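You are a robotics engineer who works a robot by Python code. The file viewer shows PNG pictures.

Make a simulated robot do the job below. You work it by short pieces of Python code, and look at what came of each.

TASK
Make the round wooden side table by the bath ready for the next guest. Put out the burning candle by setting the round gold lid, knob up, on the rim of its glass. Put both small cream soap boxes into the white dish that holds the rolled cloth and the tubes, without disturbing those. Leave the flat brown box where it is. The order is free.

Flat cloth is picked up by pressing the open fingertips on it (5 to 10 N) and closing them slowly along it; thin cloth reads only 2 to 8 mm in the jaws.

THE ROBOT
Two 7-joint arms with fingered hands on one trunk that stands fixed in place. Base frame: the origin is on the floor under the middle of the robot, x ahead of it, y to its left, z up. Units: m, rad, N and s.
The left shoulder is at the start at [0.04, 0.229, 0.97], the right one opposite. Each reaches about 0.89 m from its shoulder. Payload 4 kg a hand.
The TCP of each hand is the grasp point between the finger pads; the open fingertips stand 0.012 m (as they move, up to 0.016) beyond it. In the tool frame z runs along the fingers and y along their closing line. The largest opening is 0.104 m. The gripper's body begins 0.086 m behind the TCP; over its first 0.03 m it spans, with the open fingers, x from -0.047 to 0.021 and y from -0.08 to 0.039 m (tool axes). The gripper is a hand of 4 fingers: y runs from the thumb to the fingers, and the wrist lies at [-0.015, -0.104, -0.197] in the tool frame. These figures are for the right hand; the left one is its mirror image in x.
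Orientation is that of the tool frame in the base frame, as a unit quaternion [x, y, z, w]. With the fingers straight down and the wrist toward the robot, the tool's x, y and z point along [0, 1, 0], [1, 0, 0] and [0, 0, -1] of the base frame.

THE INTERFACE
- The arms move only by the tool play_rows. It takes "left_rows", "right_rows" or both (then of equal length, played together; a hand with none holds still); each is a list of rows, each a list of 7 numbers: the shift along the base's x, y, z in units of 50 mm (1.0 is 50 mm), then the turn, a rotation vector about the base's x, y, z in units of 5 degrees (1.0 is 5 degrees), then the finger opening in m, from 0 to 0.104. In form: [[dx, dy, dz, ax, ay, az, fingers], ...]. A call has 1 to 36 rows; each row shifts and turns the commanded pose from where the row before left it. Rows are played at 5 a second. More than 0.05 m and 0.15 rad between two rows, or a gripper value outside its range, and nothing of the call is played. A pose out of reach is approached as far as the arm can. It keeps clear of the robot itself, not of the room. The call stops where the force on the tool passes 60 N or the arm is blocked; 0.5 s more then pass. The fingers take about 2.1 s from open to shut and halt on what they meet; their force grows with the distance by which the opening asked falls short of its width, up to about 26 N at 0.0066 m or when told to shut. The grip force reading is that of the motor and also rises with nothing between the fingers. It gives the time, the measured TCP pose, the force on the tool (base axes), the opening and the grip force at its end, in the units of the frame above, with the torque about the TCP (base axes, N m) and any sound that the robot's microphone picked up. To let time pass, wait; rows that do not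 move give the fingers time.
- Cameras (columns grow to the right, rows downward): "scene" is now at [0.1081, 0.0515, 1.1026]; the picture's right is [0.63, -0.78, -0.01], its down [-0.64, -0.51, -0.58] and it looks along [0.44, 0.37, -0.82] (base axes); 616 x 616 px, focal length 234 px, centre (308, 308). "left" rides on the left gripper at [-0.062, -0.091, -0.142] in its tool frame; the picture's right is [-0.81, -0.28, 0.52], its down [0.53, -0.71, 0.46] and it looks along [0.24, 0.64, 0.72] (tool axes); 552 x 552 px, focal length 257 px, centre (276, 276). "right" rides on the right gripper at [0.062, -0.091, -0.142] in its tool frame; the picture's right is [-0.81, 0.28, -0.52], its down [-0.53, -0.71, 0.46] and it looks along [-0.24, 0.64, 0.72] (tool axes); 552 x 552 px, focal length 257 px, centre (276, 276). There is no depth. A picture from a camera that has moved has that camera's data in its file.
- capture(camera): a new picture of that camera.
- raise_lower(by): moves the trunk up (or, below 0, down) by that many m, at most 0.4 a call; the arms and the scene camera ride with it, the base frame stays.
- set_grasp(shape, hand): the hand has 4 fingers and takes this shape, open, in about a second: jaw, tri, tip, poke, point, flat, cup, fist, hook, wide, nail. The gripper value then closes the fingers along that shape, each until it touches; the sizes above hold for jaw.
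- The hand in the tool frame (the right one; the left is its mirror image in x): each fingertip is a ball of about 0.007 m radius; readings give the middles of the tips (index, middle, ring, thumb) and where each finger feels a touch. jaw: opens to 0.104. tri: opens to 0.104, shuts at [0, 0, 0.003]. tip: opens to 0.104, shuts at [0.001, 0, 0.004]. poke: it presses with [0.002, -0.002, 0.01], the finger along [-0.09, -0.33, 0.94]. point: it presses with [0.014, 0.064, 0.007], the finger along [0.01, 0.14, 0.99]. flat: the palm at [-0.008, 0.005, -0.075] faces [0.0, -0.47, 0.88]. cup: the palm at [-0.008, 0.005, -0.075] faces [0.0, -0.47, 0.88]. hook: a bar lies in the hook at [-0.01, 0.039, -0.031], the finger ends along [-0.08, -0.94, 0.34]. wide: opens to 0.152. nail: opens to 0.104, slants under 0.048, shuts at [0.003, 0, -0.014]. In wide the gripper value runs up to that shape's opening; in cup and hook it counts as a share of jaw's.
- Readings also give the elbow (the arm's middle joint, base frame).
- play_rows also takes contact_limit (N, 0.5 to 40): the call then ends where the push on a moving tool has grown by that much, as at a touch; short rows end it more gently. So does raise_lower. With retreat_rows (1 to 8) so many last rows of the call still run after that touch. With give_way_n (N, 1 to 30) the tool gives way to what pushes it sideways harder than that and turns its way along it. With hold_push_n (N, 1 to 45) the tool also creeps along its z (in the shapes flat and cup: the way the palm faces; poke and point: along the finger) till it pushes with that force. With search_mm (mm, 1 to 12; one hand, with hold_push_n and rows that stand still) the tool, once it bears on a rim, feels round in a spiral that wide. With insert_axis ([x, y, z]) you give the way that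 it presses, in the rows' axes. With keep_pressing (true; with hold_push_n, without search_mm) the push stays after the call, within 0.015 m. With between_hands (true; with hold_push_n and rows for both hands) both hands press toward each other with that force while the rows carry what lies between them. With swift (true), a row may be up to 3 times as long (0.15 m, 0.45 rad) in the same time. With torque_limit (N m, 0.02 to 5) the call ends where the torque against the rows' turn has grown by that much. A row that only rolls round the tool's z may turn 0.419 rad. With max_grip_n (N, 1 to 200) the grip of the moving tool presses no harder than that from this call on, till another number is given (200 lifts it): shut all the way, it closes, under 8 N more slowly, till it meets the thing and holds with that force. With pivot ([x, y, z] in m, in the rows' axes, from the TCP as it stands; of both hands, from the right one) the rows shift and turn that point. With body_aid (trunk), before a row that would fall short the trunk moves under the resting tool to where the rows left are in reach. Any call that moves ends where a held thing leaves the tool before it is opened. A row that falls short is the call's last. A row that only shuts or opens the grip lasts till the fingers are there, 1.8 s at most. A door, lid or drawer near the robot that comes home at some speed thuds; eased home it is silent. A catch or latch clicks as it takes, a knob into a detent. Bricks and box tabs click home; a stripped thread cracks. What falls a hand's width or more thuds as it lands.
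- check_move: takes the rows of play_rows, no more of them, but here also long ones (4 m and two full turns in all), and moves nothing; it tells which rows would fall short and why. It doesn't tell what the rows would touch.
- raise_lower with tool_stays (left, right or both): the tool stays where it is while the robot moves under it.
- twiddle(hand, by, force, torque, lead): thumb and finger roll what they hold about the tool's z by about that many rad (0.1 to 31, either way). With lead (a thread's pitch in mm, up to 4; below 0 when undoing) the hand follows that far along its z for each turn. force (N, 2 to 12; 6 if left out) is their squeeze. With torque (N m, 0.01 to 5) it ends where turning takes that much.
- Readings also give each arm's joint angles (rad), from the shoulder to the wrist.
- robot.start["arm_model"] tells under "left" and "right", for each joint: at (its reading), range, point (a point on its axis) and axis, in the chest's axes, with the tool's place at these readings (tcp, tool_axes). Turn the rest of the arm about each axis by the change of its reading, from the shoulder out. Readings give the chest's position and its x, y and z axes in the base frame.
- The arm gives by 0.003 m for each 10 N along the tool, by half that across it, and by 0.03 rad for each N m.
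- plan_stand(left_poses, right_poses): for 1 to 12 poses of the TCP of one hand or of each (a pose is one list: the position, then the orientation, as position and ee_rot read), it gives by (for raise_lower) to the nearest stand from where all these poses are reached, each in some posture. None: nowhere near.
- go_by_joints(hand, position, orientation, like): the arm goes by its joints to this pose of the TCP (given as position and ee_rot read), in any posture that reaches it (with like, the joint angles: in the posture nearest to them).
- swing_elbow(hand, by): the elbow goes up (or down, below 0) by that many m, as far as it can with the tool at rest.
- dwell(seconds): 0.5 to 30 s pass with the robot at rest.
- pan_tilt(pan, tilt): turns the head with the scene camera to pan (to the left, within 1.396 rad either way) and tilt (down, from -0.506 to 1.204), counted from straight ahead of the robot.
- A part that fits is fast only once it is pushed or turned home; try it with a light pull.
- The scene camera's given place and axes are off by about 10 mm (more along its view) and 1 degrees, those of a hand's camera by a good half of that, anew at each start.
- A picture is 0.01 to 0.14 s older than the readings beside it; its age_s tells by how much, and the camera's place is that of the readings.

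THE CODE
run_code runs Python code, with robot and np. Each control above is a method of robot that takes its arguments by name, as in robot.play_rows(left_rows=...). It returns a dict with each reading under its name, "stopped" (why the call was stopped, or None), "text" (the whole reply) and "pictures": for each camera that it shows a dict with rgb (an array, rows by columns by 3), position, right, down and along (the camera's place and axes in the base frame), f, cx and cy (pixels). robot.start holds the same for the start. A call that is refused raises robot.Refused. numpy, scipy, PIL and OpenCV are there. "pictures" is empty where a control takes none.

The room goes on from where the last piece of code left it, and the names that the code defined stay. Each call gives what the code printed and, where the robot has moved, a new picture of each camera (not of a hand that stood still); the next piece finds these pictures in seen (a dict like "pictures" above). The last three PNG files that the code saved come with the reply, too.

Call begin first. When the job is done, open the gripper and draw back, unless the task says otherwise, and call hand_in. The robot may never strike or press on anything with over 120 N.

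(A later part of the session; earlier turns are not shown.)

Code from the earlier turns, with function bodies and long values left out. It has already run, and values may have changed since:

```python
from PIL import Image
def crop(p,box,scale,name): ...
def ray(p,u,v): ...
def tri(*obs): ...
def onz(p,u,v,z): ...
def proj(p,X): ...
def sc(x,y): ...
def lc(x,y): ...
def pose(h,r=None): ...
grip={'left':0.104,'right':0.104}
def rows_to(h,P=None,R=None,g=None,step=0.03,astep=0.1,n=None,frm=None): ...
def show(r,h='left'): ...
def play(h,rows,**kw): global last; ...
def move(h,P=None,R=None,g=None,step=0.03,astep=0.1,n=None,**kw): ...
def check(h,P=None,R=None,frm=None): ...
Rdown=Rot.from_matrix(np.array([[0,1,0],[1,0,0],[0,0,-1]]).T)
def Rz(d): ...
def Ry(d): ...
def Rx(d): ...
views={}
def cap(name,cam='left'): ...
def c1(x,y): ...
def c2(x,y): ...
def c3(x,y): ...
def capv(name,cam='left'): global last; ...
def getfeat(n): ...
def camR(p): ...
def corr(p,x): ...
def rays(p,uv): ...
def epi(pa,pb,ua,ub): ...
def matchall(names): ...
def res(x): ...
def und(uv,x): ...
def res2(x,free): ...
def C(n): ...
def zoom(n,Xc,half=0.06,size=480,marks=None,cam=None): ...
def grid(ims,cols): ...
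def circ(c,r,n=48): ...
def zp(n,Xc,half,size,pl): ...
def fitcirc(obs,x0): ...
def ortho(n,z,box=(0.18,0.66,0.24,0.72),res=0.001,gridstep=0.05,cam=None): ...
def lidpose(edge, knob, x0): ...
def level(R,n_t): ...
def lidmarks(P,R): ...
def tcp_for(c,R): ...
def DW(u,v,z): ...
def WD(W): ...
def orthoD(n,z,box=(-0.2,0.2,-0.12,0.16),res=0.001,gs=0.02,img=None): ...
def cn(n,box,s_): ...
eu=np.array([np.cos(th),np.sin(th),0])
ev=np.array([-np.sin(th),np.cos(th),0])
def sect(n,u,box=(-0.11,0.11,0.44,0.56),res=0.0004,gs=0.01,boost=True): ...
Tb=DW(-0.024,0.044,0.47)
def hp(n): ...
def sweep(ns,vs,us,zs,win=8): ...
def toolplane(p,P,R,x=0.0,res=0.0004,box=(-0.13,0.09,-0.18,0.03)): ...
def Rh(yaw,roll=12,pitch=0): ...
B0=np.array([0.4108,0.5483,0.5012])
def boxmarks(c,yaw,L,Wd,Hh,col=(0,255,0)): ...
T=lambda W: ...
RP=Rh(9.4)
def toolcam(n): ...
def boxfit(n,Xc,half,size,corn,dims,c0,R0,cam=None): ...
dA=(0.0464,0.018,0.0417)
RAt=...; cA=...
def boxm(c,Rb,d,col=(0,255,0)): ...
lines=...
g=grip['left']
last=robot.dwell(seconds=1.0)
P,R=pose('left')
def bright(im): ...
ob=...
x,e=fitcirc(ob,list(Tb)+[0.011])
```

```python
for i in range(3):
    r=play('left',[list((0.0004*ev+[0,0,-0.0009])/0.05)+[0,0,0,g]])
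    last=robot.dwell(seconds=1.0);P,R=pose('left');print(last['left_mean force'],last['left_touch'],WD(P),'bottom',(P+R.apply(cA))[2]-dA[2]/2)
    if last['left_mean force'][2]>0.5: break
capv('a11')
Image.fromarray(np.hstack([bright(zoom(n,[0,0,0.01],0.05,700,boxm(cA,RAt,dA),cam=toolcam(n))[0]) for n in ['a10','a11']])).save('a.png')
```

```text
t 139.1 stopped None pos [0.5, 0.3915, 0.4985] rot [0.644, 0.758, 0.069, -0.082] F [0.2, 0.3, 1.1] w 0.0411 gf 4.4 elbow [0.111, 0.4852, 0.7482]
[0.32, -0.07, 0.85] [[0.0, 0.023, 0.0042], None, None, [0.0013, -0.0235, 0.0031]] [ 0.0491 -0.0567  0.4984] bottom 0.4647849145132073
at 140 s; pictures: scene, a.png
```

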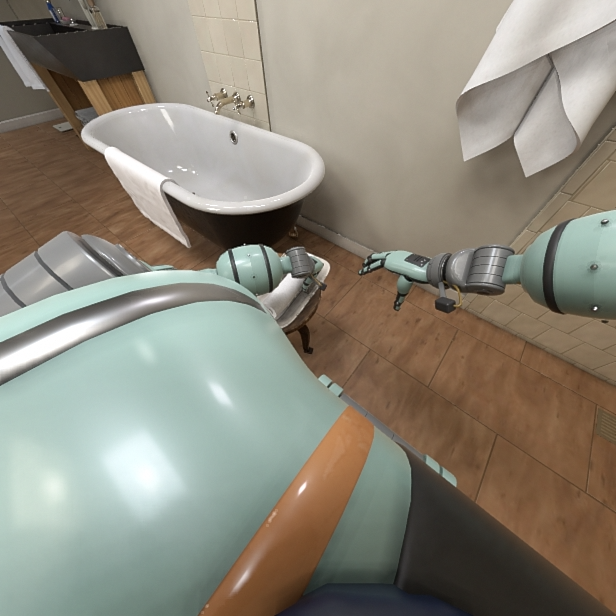

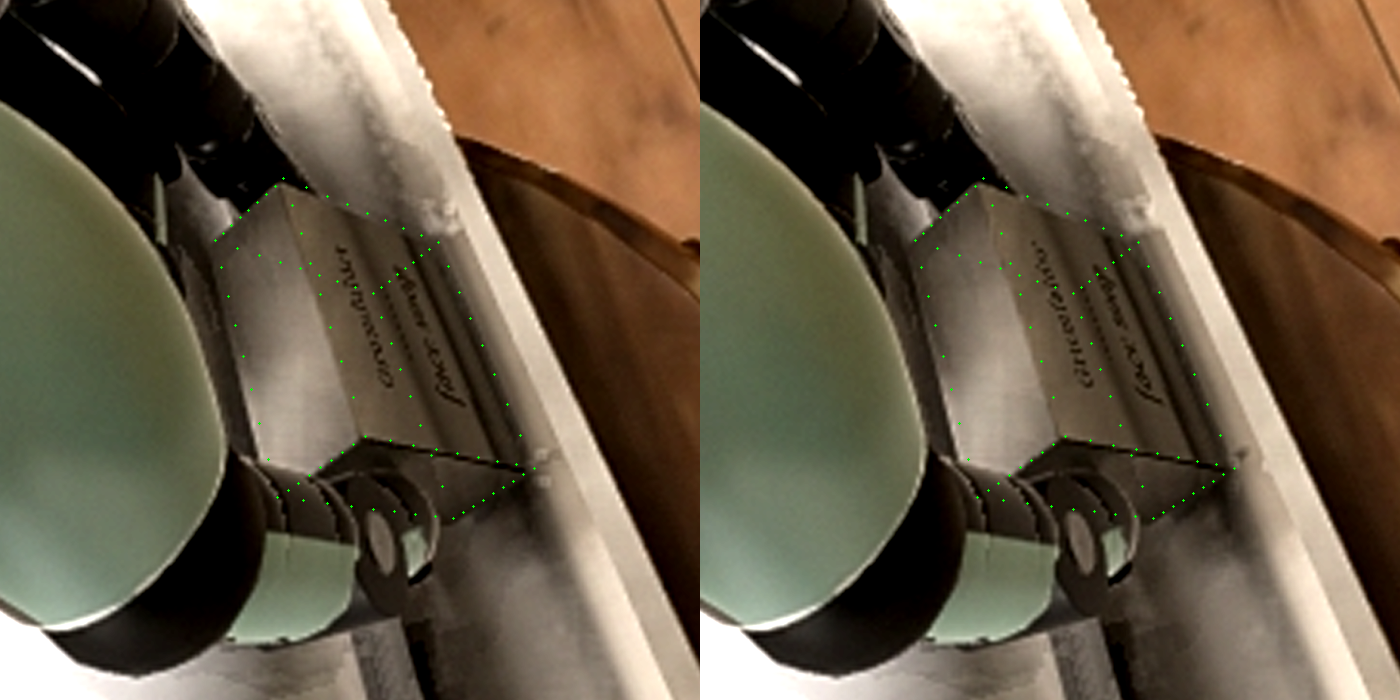

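```python
play('left',[[0,0,0,0,0,0,w] for w in (0.048,0.052,0.056,0.062)])
print(last.get('left_touch'))
play('left',[list((-0.0005*ev+[0,0,0.005])/0.05)+[0,0,0,0.062]]*6)
capv('a12')
move('left',DW(0.04,-0.06,0.66),RP,step=0.015)
robot.dwell(seconds=0.5);capv('a13');capv('ra13','right')
Aw=DW(0.0485,-0.056,0.4853)
Image.fromarray(np.hstack([bright(zoom(n,Aw,0.06,700,boxm(Aw,Rz(9.4),dA))[0]) for n in ['a12','a13']])).save('a.png')
```

```text
t 141.8 stopped None pos [0.5006, 0.3902, 0.4998] rot [0.644, 0.758, 0.068, -0.081] F [0.0, -0.3, -0.9] w 0.0612 gf 0.0 elbow [0.111, 0.4852, 0.7482]
None
t 143.3 stopped None pos [0.5015, 0.3892, 0.5279] rot [0.643, 0.758, 0.069, -0.081] F [0.0, -0.5, 0.3] w 0.062 gf 0.1 elbow [0.1117, 0.4922, 0.7566]
t 145.6 stopped None pos [0.4913, 0.3871, 0.661] rot [0.643, 0.758, 0.069, -0.081] F [-0.1, -0.6, -0.1] w 0.062 gf 0.1 elbow [0.1277, 0.521, 0.8062]
at 146 s; pictures: scene, left, a.png
```

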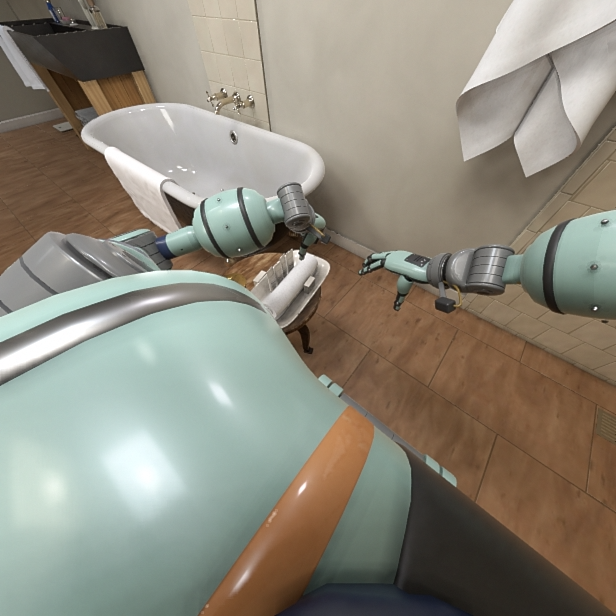

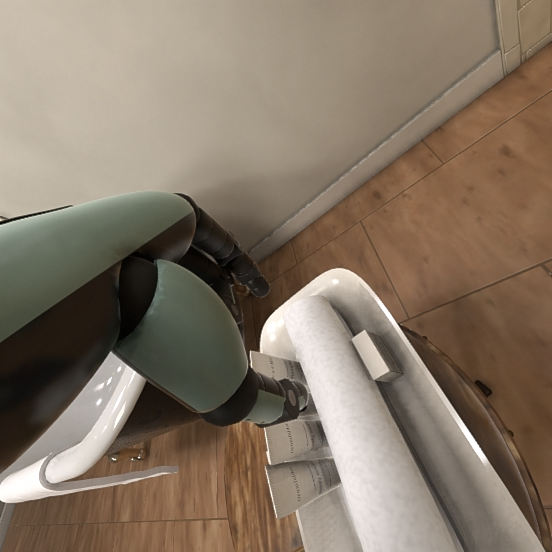

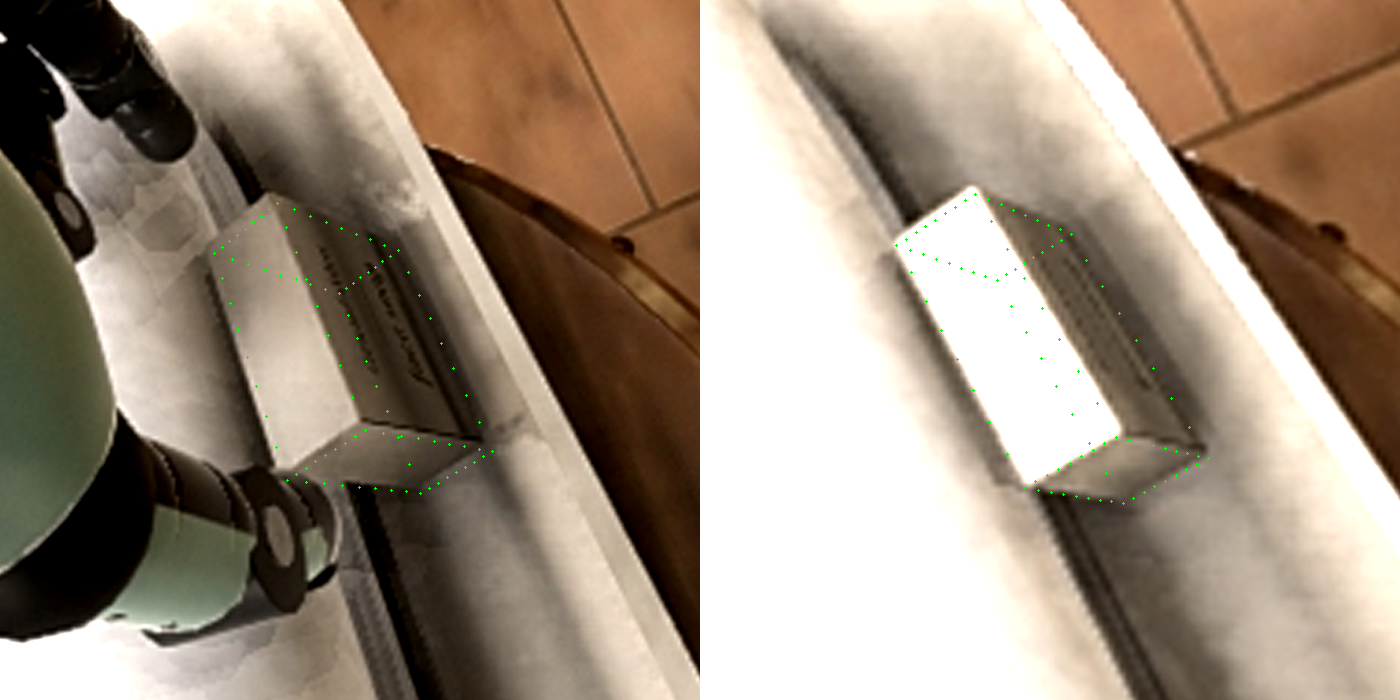

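```python
move('left',DW(0.03,0.013,0.66),Rh(9.4,0,10),step=0.015);robot.dwell(seconds=0.6);p=capv('t1');print(WD(C('t1')['position']))
move('left',DW(-0.05,0.013,0.66),Rh(9.4,0,10),step=0.015);robot.dwell(seconds=0.6);p=capv('t2');print(WD(C('t2')['position']))
Image.fromarray(grid([orthoD(n,z,box=(-0.14,0.12,-0.11,0.0),res=0.0003,gs=0.01,img=np.clip((views[n]['rgb'].astype(float)-70)*1.5,0,255).astype(np.uint8)) for n,z in [('t1',0.5),('t2',0.5),('t1',0.465),('t2',0.465)]],4)).save('b.png')
```

```text
t 147.4 stopped None pos [0.4696, 0.4541, 0.6614] rot [0.644, 0.76, -0.065, -0.056] F [-0.2, -0.3, -0.1] w 0.062 gf 0.0 elbow [0.0856, 0.5544, 0.8608]
[-0.0254 -0.0497  0.8   ]
t 149.6 stopped None pos [0.3904, 0.4452, 0.6585] rot [0.646, 0.758, -0.067, -0.056] F [-0.2, 0.3, -0.6] w 0.062 gf 0.0 elbow [0.0102, 0.5574, 0.8642]
[-0.1051 -0.0446  0.7994]
at 150 s; pictures: scene, left, b.png
```

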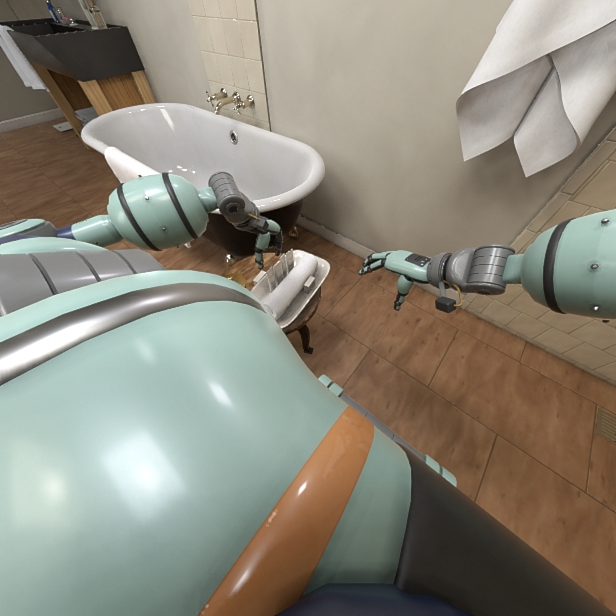

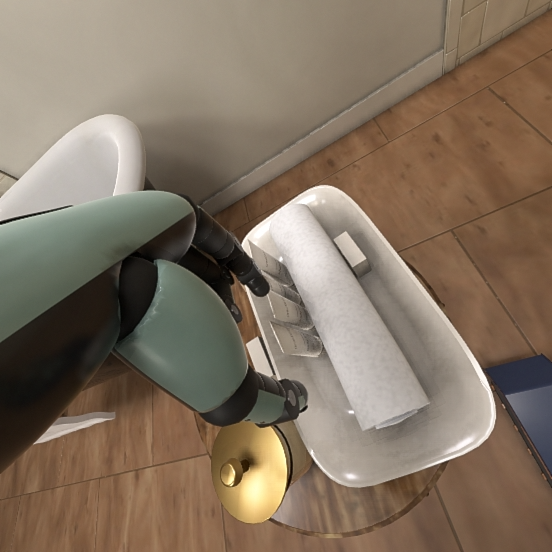

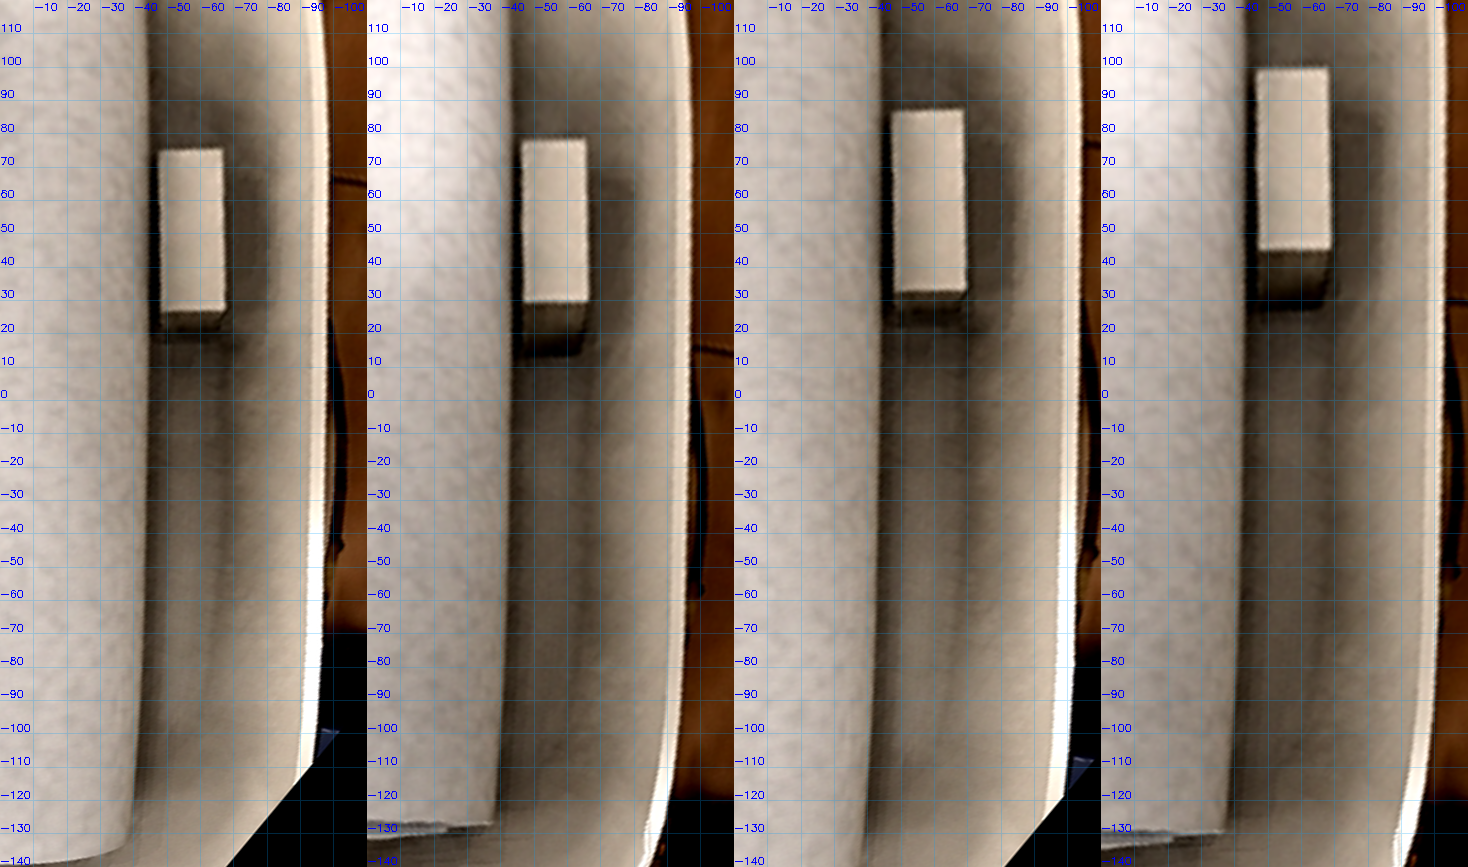

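```python
def Rh2(yaw,roll=12,pitch=0): return Rz(yaw)*Ry(pitch)*Rx(roll)*Rdown
RB=Rh2(11.7,12,7);eB=Rz(11.7).apply([1,0,0])
move('left',B0+0.012*eB+[0,0,0.16],RB,step=0.015,g=0.065)
move('left',B0+0.012*eB+[0,0,0.07],RB,step=0.012,contact_limit=3)
robot.dwell(seconds=0.6);capv('b1');capv('rb1','right')
dB=(0.0535,0.0203,0.051);Bc=B0-[0,0,0.0255]
Image.fromarray(np.hstack([zoom('b1',B0,0.06,700,boxm(Bc,Rz(11.7),dB))[0],zoom('rb1',[0.38,0.54,0.57],0.13,700,cam=views['rb1'])[0]])).save('a.png')
```

```text
t 152.3 stopped None pos [0.4214, 0.5507, 0.6628] rot [0.629, 0.768, 0.015, -0.119] F [0.4, -0.9, 0.5] w 0.0662 gf 0.1 elbow [0.0284, 0.5648, 0.8901]
t 156.5 stopped None pos [0.4235, 0.552, 0.5693] rot [0.632, 0.765, 0.02, -0.121] F [0.1, -0.2, 0.2] w 0.0662 gf 0.1 elbow [0.0427, 0.5619, 0.8786]
at 157 s; pictures: scene, left, a.png
```

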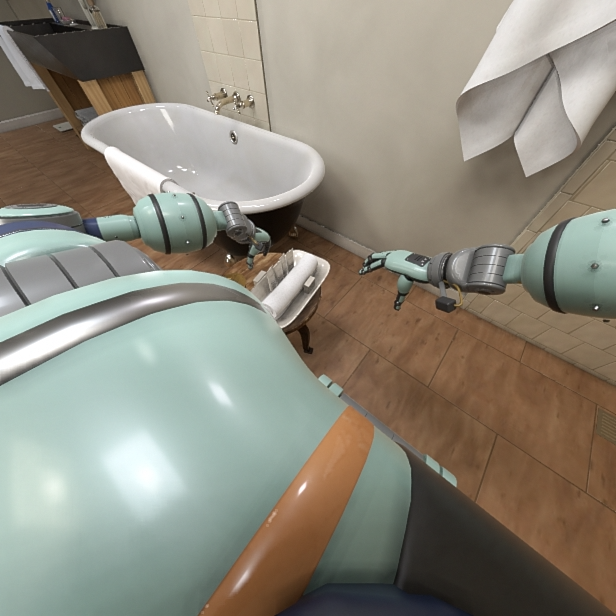

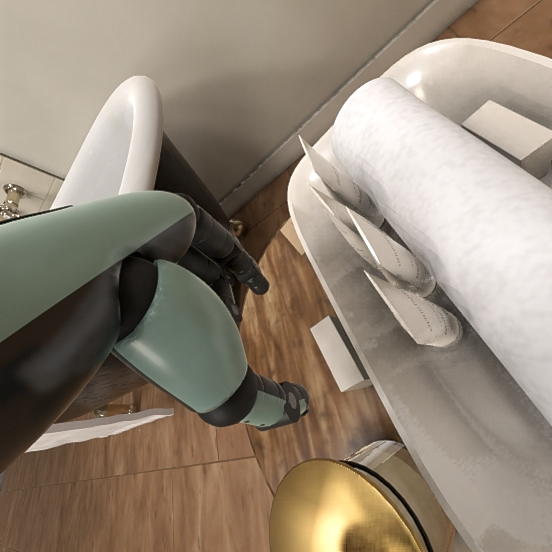

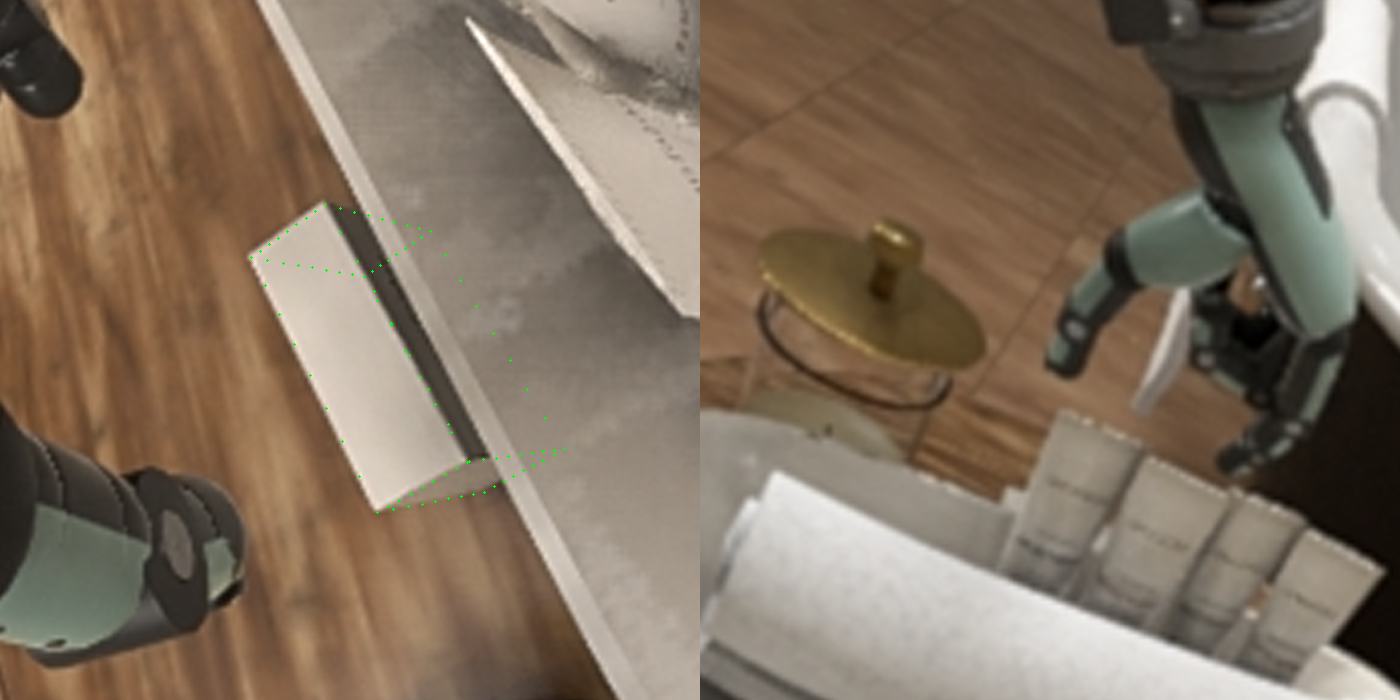

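```python
off=-0.0006*Rz(11.7).apply([0,1,0])
move('left',B0+off+0.010*eB+[0,0,0.035],RB,step=0.007,contact_limit=2.5)
move('left',B0+off+0.002*eB+[0,0,0.015],RB,step=0.005,contact_limit=2.5)
capv('b2');capv('rb2','right');P,R=pose('left');tips=P+R.apply(np.array(last['left_fingertips']));print(Rz(-11.7).apply(tips-B0))
Image.fromarray(np.hstack([zoom('b2',B0,0.06,700,boxm(Bc,Rz(11.7),dB))[0],zoom('rb2',[0.38,0.54,0.57],0.13,700,cam=views['rb2'])[0]])).save('a.png')
```

```text
t 159.6 stopped None pos [0.4212, 0.549, 0.5371] rot [0.632, 0.766, 0.018, -0.118] F [-0.2, -0.2, 0.3] w 0.0662 gf 0.0 elbow [0.0372, 0.5557, 0.8515]
t 161.1 stopped None pos [0.4115, 0.5486, 0.5161] rot [0.632, 0.766, 0.018, -0.118] F [0.1, -0.5, -0.7] w 0.0662 gf 0.1 elbow [0.0357, 0.5532, 0.8421]
[[ 0.0402  0.0009  0.0063]
 [ 0.0025 -0.0011  0.0636]
 [ 0.0014  0.0136  0.0751]
 [-0.0394  0.0004  0.0169]]
at 161 s; pictures: scene, left, a.png
```

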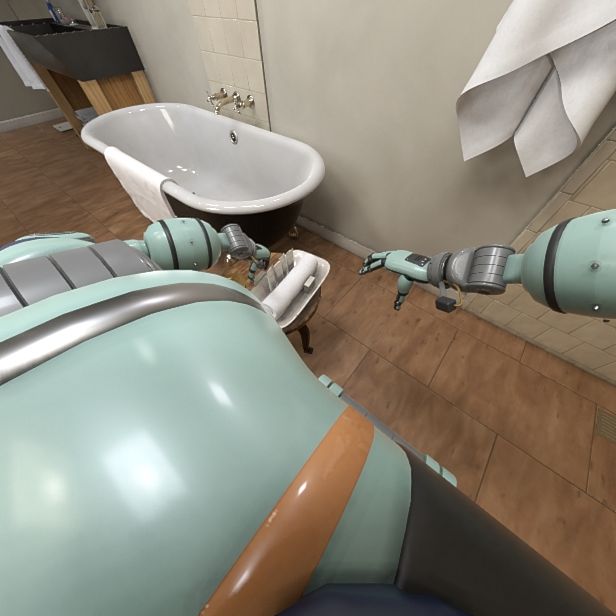

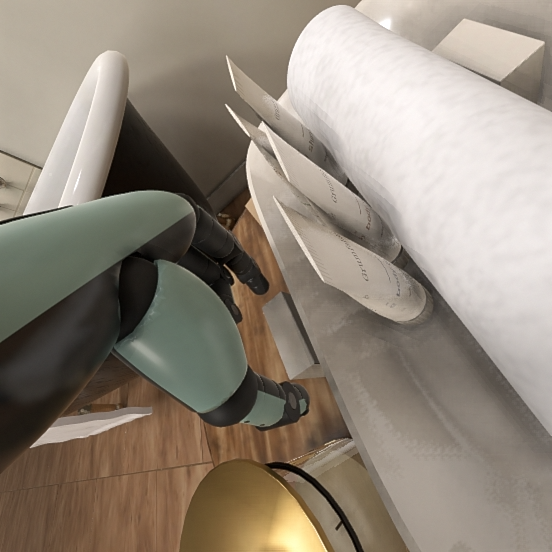

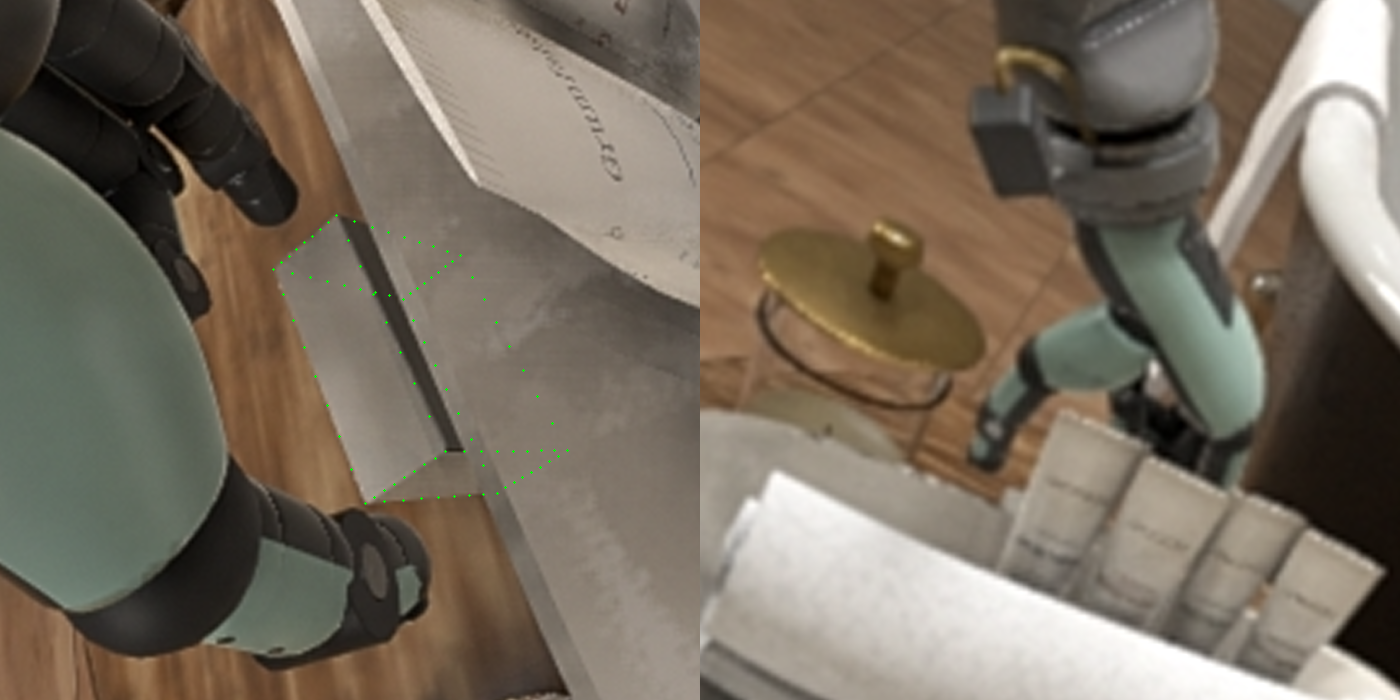

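```python
r=move('left',B0+off+0.0005*eB+[0,0,-0.010],RB,step=0.004,contact_limit=2.2)
P,R=pose('left');tips=P+R.apply(np.array(last['left_fingertips']));print(Rz(-11.7).apply(tips-B0))
capv('b3')
if not r['stopped']:
    r=play('left',[[0,0,0,0,0,0,0.042]]*3,max_grip_n=4); print(r.get('left_touch'),r['left_fingertips'])
    capv('b4');Pg,Rg=pose('left');capv('rb4','right')
    Image.fromarray(np.hstack([zoom('b4',B0,0.06,700,boxm(Bc,Rz(11.7),dB))[0],zoom('rb4',[0.38,0.54,0.57],0.13,700,cam=views['rb4'])[0]])).save('a.png')
```

```text
t 162.9 stopped None pos [0.4099, 0.5471, 0.4915] rot [0.632, 0.765, 0.021, -0.121] F [-0.2, -0.4, 0.0] w 0.0662 gf 0.0 elbow [0.0386, 0.5377, 0.8196]
[[ 0.0383 -0.0002 -0.0182]
 [ 0.0006 -0.0027  0.039 ]
 [-0.0005  0.0119  0.0506]
 [-0.0413 -0.0007 -0.0078]]
t 164.2 stopped None pos [0.4097, 0.547, 0.4914] rot [0.632, 0.765, 0.021, -0.121] F [-0.4, -0.2, -0.6] w 0.0509 gf 4.2 elbow [0.0386, 0.5377, 0.8196]
[[-0.0005, 0.0268, 0.004], None, None, [0.0003, -0.027, 0.0018]] [[-0.0005, 0.032, 0.0041], [0.0086, -0.0047, -0.0536], [0.0251, -0.006, -0.0602], [-0.0002, -0.0331, 0.0025]]
at 164 s; pictures: scene, left, a.png
```

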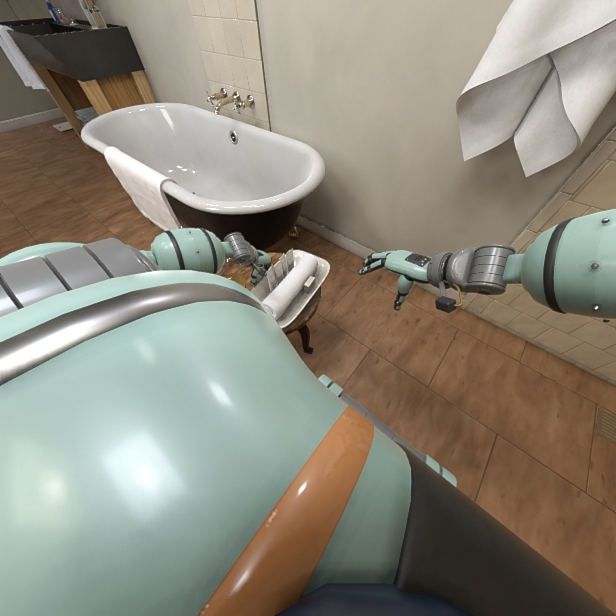

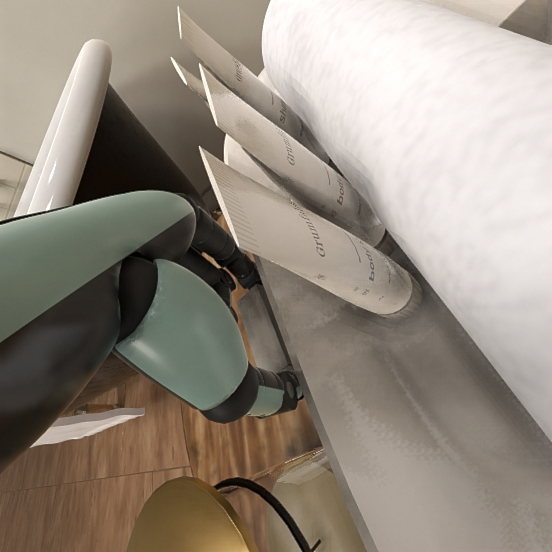

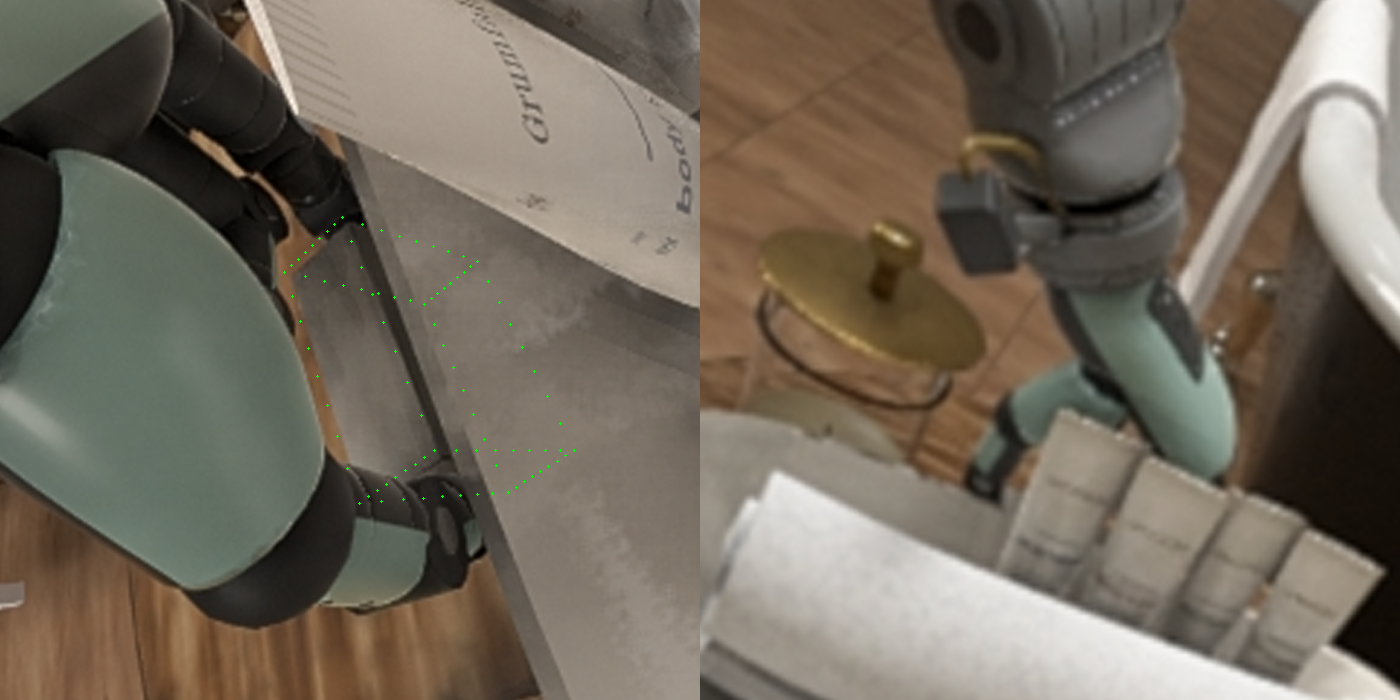

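```python
g=grip['left']
play('left',[[0,0,0.003/0.05,0,0,0,g]]+[list((0.001*ev+0.0015*eu+[0,0,0.004])/0.05)+[0,0,0,g]]*5)
print(last.get('left_touch'))
play('left',[list((0.0005*ev+0.0005*eu+[0,0,0.01])/0.05)+[0,0,0,g]]*7)
last=robot.dwell(seconds=0.6);print(last['left_mean force'],last.get('left_touch'),last['left_fingertips']);capv('b5')
cB0=Rg.inv().apply(Bc-Pg);RB0=Rg.inv()*Rz(11.7)
Image.fromarray(zoom('b5',[0,0,0.01],0.05,800,boxm(cB0,RB0,dB),cam=toolcam('b5'))[0]).save('a.png')
```

```text
t 165.8 stopped None pos [0.4184, 0.5529, 0.5128] rot [0.632, 0.765, 0.021, -0.121] F [-0.2, 0.7, -0.1] w 0.0508 gf 3.6 elbow [0.0426, 0.5462, 0.8377]
[[-0.0008, 0.0271, 0.004], None, None, [-0.0002, -0.0268, 0.0018]]
t 167.6 stopped None pos [0.4208, 0.5561, 0.5826] rot [0.63, 0.766, 0.019, -0.125] F [-0.6, 0.3, -0.7] w 0.0508 gf 3.8 elbow [0.0448, 0.5673, 0.9025]
[0.03, 0.32, -0.54] [[-0.0011, 0.0269, 0.0043], None, None, [-0.0006, -0.0268, 0.0022]] [[-0.0005, 0.032, 0.0041], [0.009, -0.0038, -0.0549], [0.0256, -0.0063, -0.0621], [-0.0002, -0.0331, 0.0025]]
at 168 s; pictures: scene, left, a.png
```

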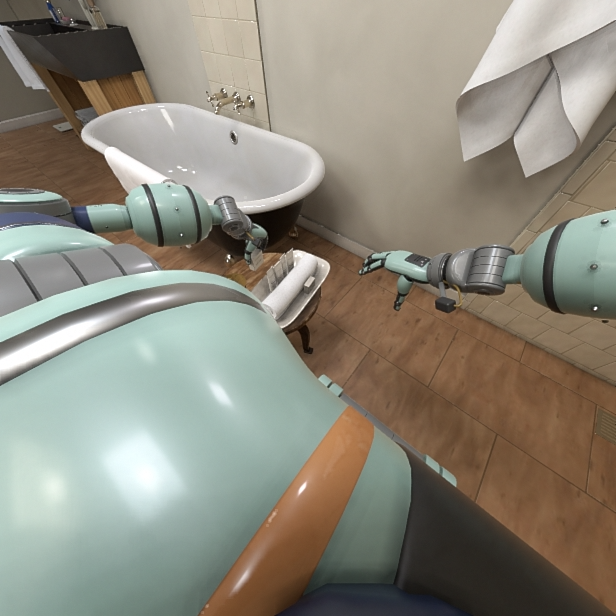

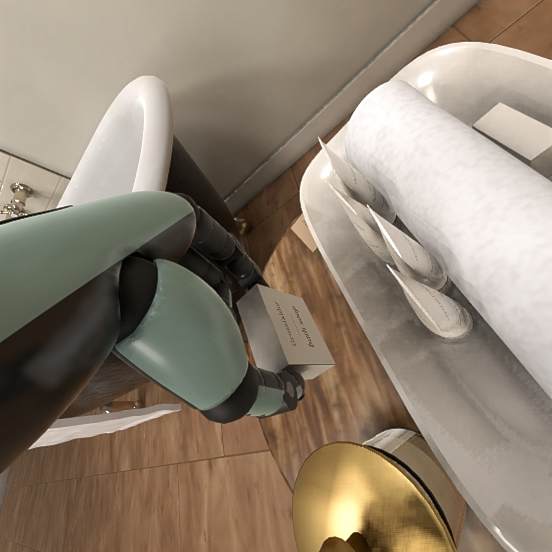

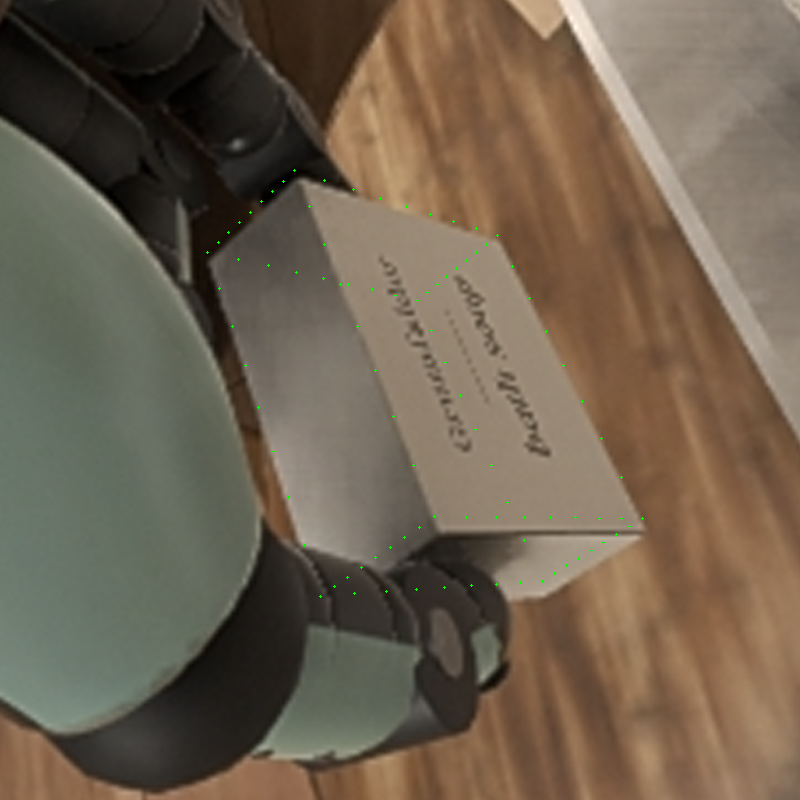

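```python
cB,RBt,e=boxfit('b5',[0,0,0.01],0.05,800,[((1,-1,1),(301,179)),((-1,-1,1),(439,531)),((1,-1,-1),(499,241)),((-1,-1,-1),(647,533)),((1,1,1),(210,260)),((-1,1,-1),(541,597))],dB,cB0,RB0)
RQ=Rh2(9.2,12,7)
print(cB,cB0,(Rz(-9.2)*RQ*RBt).as_euler('xyz',degrees=True),e,(Rz(-9.4)*RQ).apply(cB))
P,R=pose('left')
move('left',[P[0],P[1],0.68],RB,step=0.012)
move('left',DW(-0.045,-0.055,0.68),RQ,step=0.015)
move('left',DW(-0.045,-0.055,0.59),RQ,step=0.012,contact_limit=3)
robot.dwell(seconds=0.6);capv('b6')
P,R=pose('left');print(WD(P),WD(P+R.apply(cB)),(Rz(-9.4)*R*RBt).as_euler('xyz',degrees=True))
Image.fromarray(np.hstack([zoom('b6',[0,0,0.01],0.05,700,boxm(cB,RBt,dB),cam=toolcam('b6'))[0],zoom('b6',DW(-0.02,-0.055,0.5),0.09,700,lines+boxm(Aw,Rz(9.4),dA))[0]])).save('a.png')
```

```text
[-0.0023  0.0011  0.0147] [-0.0023  0.0032  0.0153] [ 0.5181  0.1114 -0.2542] 0.40198655677831796 [-0.0007  0.0008 -0.0149]
t 170.9 stopped None pos [0.4215, 0.5569, 0.6794] rot [0.632, 0.765, 0.02, -0.118] F [0.5, 0.9, -1.1] w 0.0508 gf 3.8 elbow [0.0242, 0.5693, 0.8983]
t 174.4 stopped None pos [0.4065, 0.3786, 0.6816] rot [0.651, 0.75, 0.021, -0.115] F [0.2, 0.1, -0.3] w 0.0508 gf 3.6 elbow [0.1346, 0.5558, 1.0297]
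t 179.1 stopped None pos [0.4068, 0.3777, 0.5896] rot [0.646, 0.753, 0.021, -0.119] F [-0.6, 0.0, -1.4] w 0.0508 gf 4.0 elbow [0.2081, 0.5279, 1.0286]
[-0.0449 -0.055   0.5896] [-0.0457 -0.0543  0.5747] [ 0.5306  0.1336 -0.1686]
at 180 s; pictures: scene, left, a.png
```

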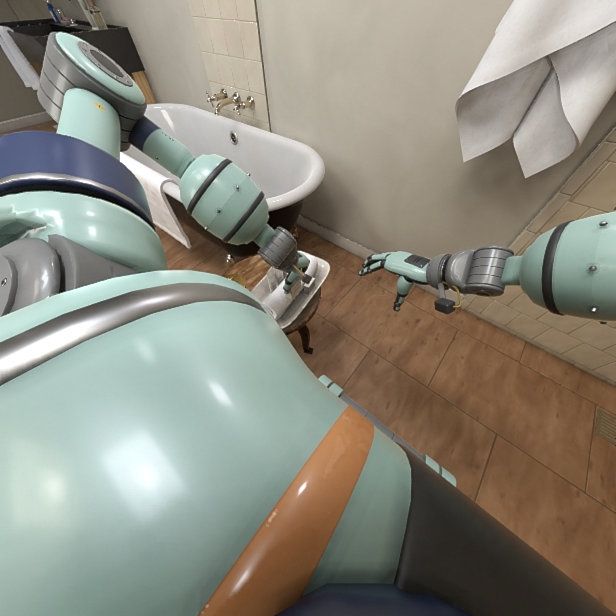

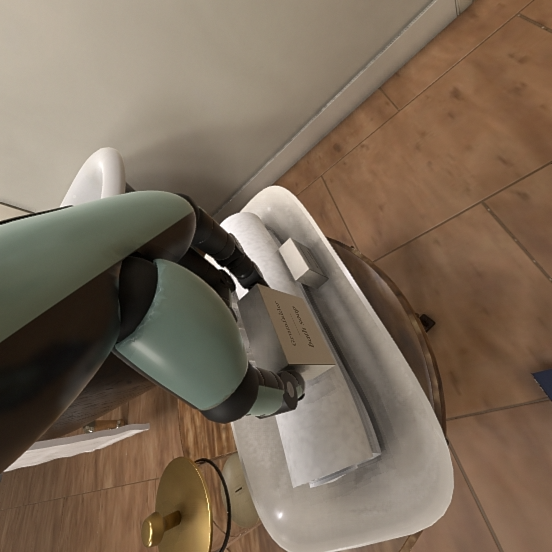

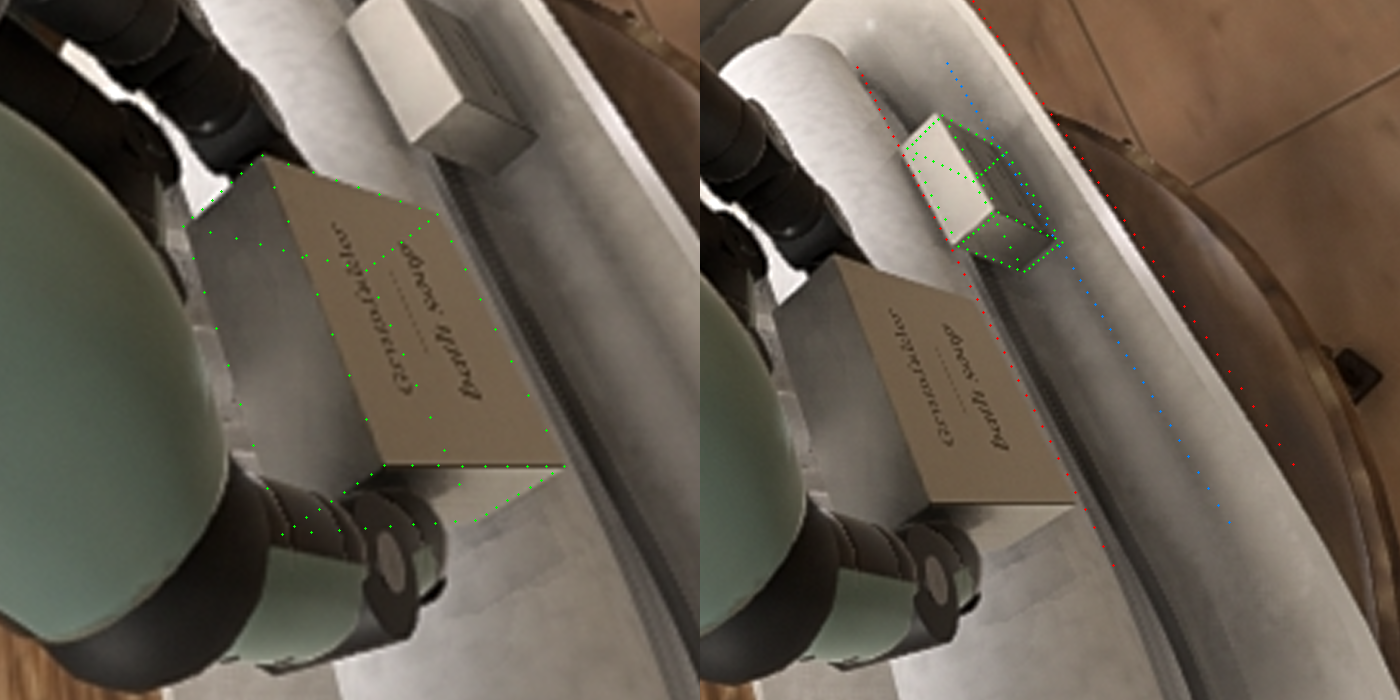

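```python
RQ=Rh2(7.6,12,7)
def tcpB(u,v,zb,R=None):
    R=R or RQ
    return DW(u,v,zb+dB[2]/2)-R.apply(cB)
def st():
    global last
    last=robot.dwell(seconds=0.8);P,R=pose('left');c=WD(P+R.apply(cB));print('F',last['left_mean force'],'box',c,'bottom',round(c[2]-dB[2]/2,4),(Rz(-9.4)*R*RBt).as_euler('xyz',degrees=True))
move('left',tcpB(-0.045,-0.056,0.52),RQ,step=0.006,contact_limit=2.5);st()
move('left',tcpB(-0.045,-0.056,0.495),RQ,step=0.004,contact_limit=2);st()
move('left',tcpB(-0.045,-0.0553,0.476),RQ,step=0.003,contact_limit=2);st()
capv('b7');capv('rb7','right')
Image.fromarray(np.hstack([bright(zoom('b7',[0,0,0.01],0.05,700,boxm(cB,RBt,dB),cam=toolcam('b7'))[0]),zoom('rb7',DW(-0.02,-0.058,0.53),0.1,700,cam=views['rb7'])[0]])).save('a.png')
```

```text
t 181.2 stopped None pos [0.4082, 0.3767, 0.5596] rot [0.658, 0.743, 0.025, -0.12] F [-0.5, 0.9, -0.5] w 0.0508 gf 4.2 elbow [0.2356, 0.5059, 1.0287]
F [-0.42, 0.09, -0.3] box [-0.0446 -0.0555  0.545 ] bottom 0.5195 [ 0.8009  0.049  -1.9971]
t 183.7 stopped None pos [0.4068, 0.3766, 0.5422] rot [0.659, 0.742, 0.019, -0.12] F [0.2, 0.2, 0.1] w 0.0508 gf 4.0 elbow [0.3136, 0.4226, 1.0573]
F [-0.32, -0.07, -0.27] box [-0.0459 -0.0555  0.5274] bottom 0.5019 [ 0.3435  0.5811 -2.0777]
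t 185.1 stopped None pos [0.4069, 0.377, 0.5429] rot [0.659, 0.742, 0.019, -0.12] F [0.5, -0.8, 0.4] w 0.0508 gf 4.2 elbow [0.3101, 0.426, 1.0591]
F [-0.05, 0.19, -0.03] box [-0.0457 -0.0551  0.528 ] bottom 0.5025 [ 0.3435  0.5811 -2.0777]
at 186 s; pictures: scene, left, a.png
```

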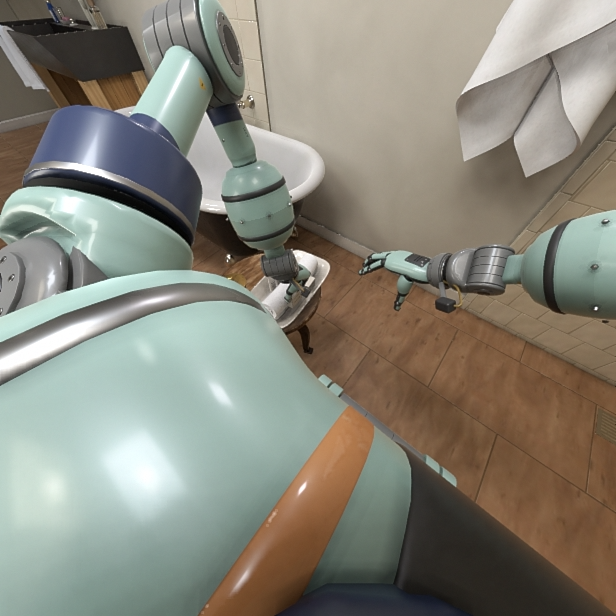

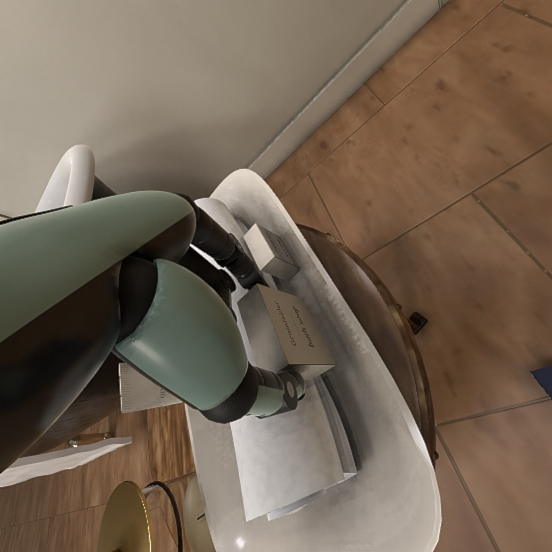

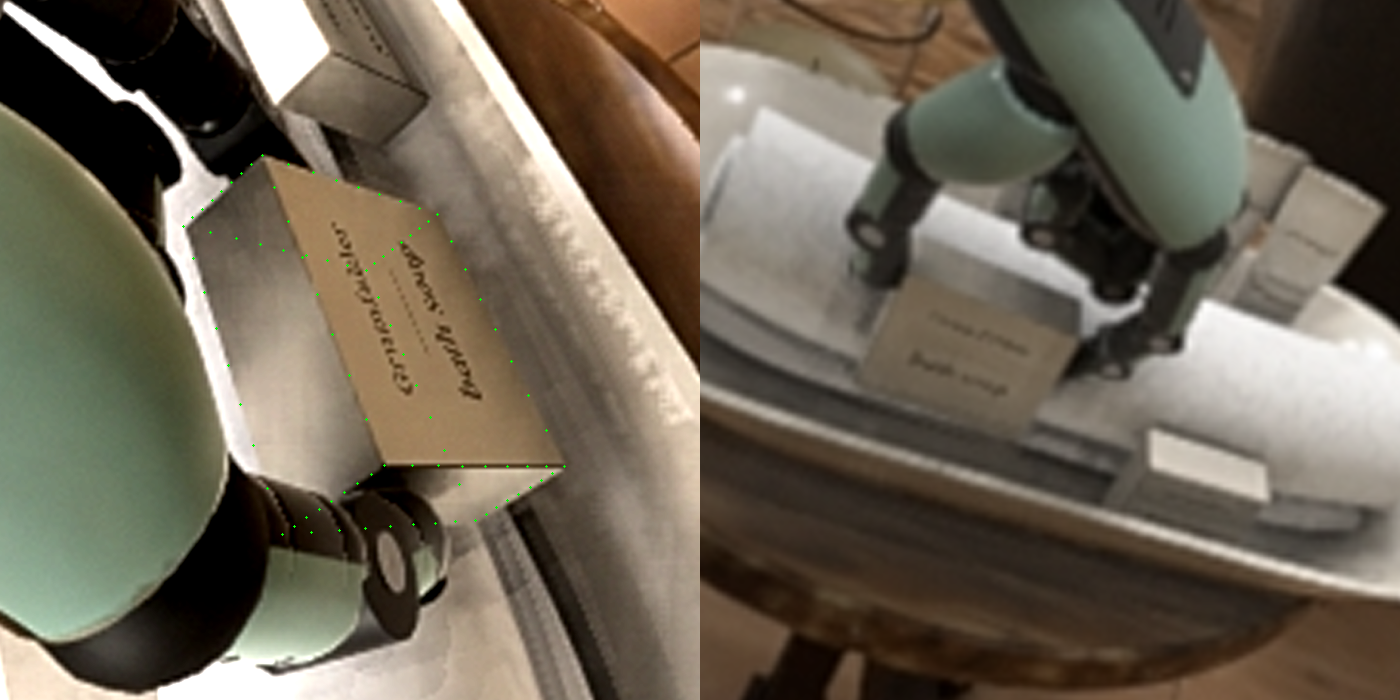

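```python
print(last['text'])
check('left',tcpB(-0.045,-0.055,0.464),RQ)
```

```text
time_s: 185.9
left_position: [0.407, 0.3769, 0.5429]
left_ee_rot: [0.659, 0.742, 0.019, -0.12]
left_contact_force: [-0.8, 0.5, -0.4]
left_mean force: [-0.05, 0.19, -0.03]
left_moment: [0.03, -0.01, -0.03]
left_grip_width: 0.0508
left_gripper_force: 4.2
left_shape: tip
left_fingertips: [[-0.0005, 0.032, 0.0041], [0.009, -0.0038, -0.0549], [0.0256, -0.0063, -0.0621], [-0.0002, -0.0331, 0.0025]]
left_touch: [[-0.001, 0.027, 0.0038], -, -, [-0.0003, -0.0273, 0.0023]]
left_joint angles: [-1.145, 2.536, 0.01, 2.135, 0.209, -0.782, 2.372]
left_elbow: [0.3101, 0.426, 1.0591]
right_position: [0.471, 0.1489, 0.6794]
right_ee_rot: [0.089, 0.987, 0.131, -0.014]
right_contact_force: [-0.5, 0.0, -0.1]
right_mean force: [0.02, -0.34, 0.1]
right_moment: [-0.03, 0.01, 0.03]
right_grip_width: 0.104
right_gripper_force: 0.0
right_shape: jaw
right_fingertips: [[0.0062, 0.0584, 0.0033], [-0.0113, 0.0591, 0.0034], [-0.0286, 0.0592, 0.0008], [0.0003, -0.0589, 0.0013]]
right_joint angles: [1.866, 0.087, -2.316, 1.677, -2.018, -0.073, -2.393]
right_elbow: [0.3763, -0.2379, 1.0499]
trunk travel left (down, up): [-0.175, 0.332]
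chest position: [0.014, -0.0016, 0.97]
chest axes: [[0.9999, 0.0, -0.0137], [0.0, 1.0, -0.0001], [0.0137, 0.0001, 0.9999]]
head pan, tilt: [0.682, 0.948]
left hand would fall short: row 1 (row 1: joint 1, 2 at its end (1 is at the shoulder); short by 0.038 m and 0.017 rad; another posture of the arm reaches the last pose; with body_aid the robot looks for a place from which the rows are in reach)
left fingertips at the last pose, as now bent (base frame): [[0.439, 0.382, 0.495], [0.411, 0.375, 0.558], [0.408, 0.389, 0.568], [0.375, 0.373, 0.503]]
at 186 s; pictures: scene
```

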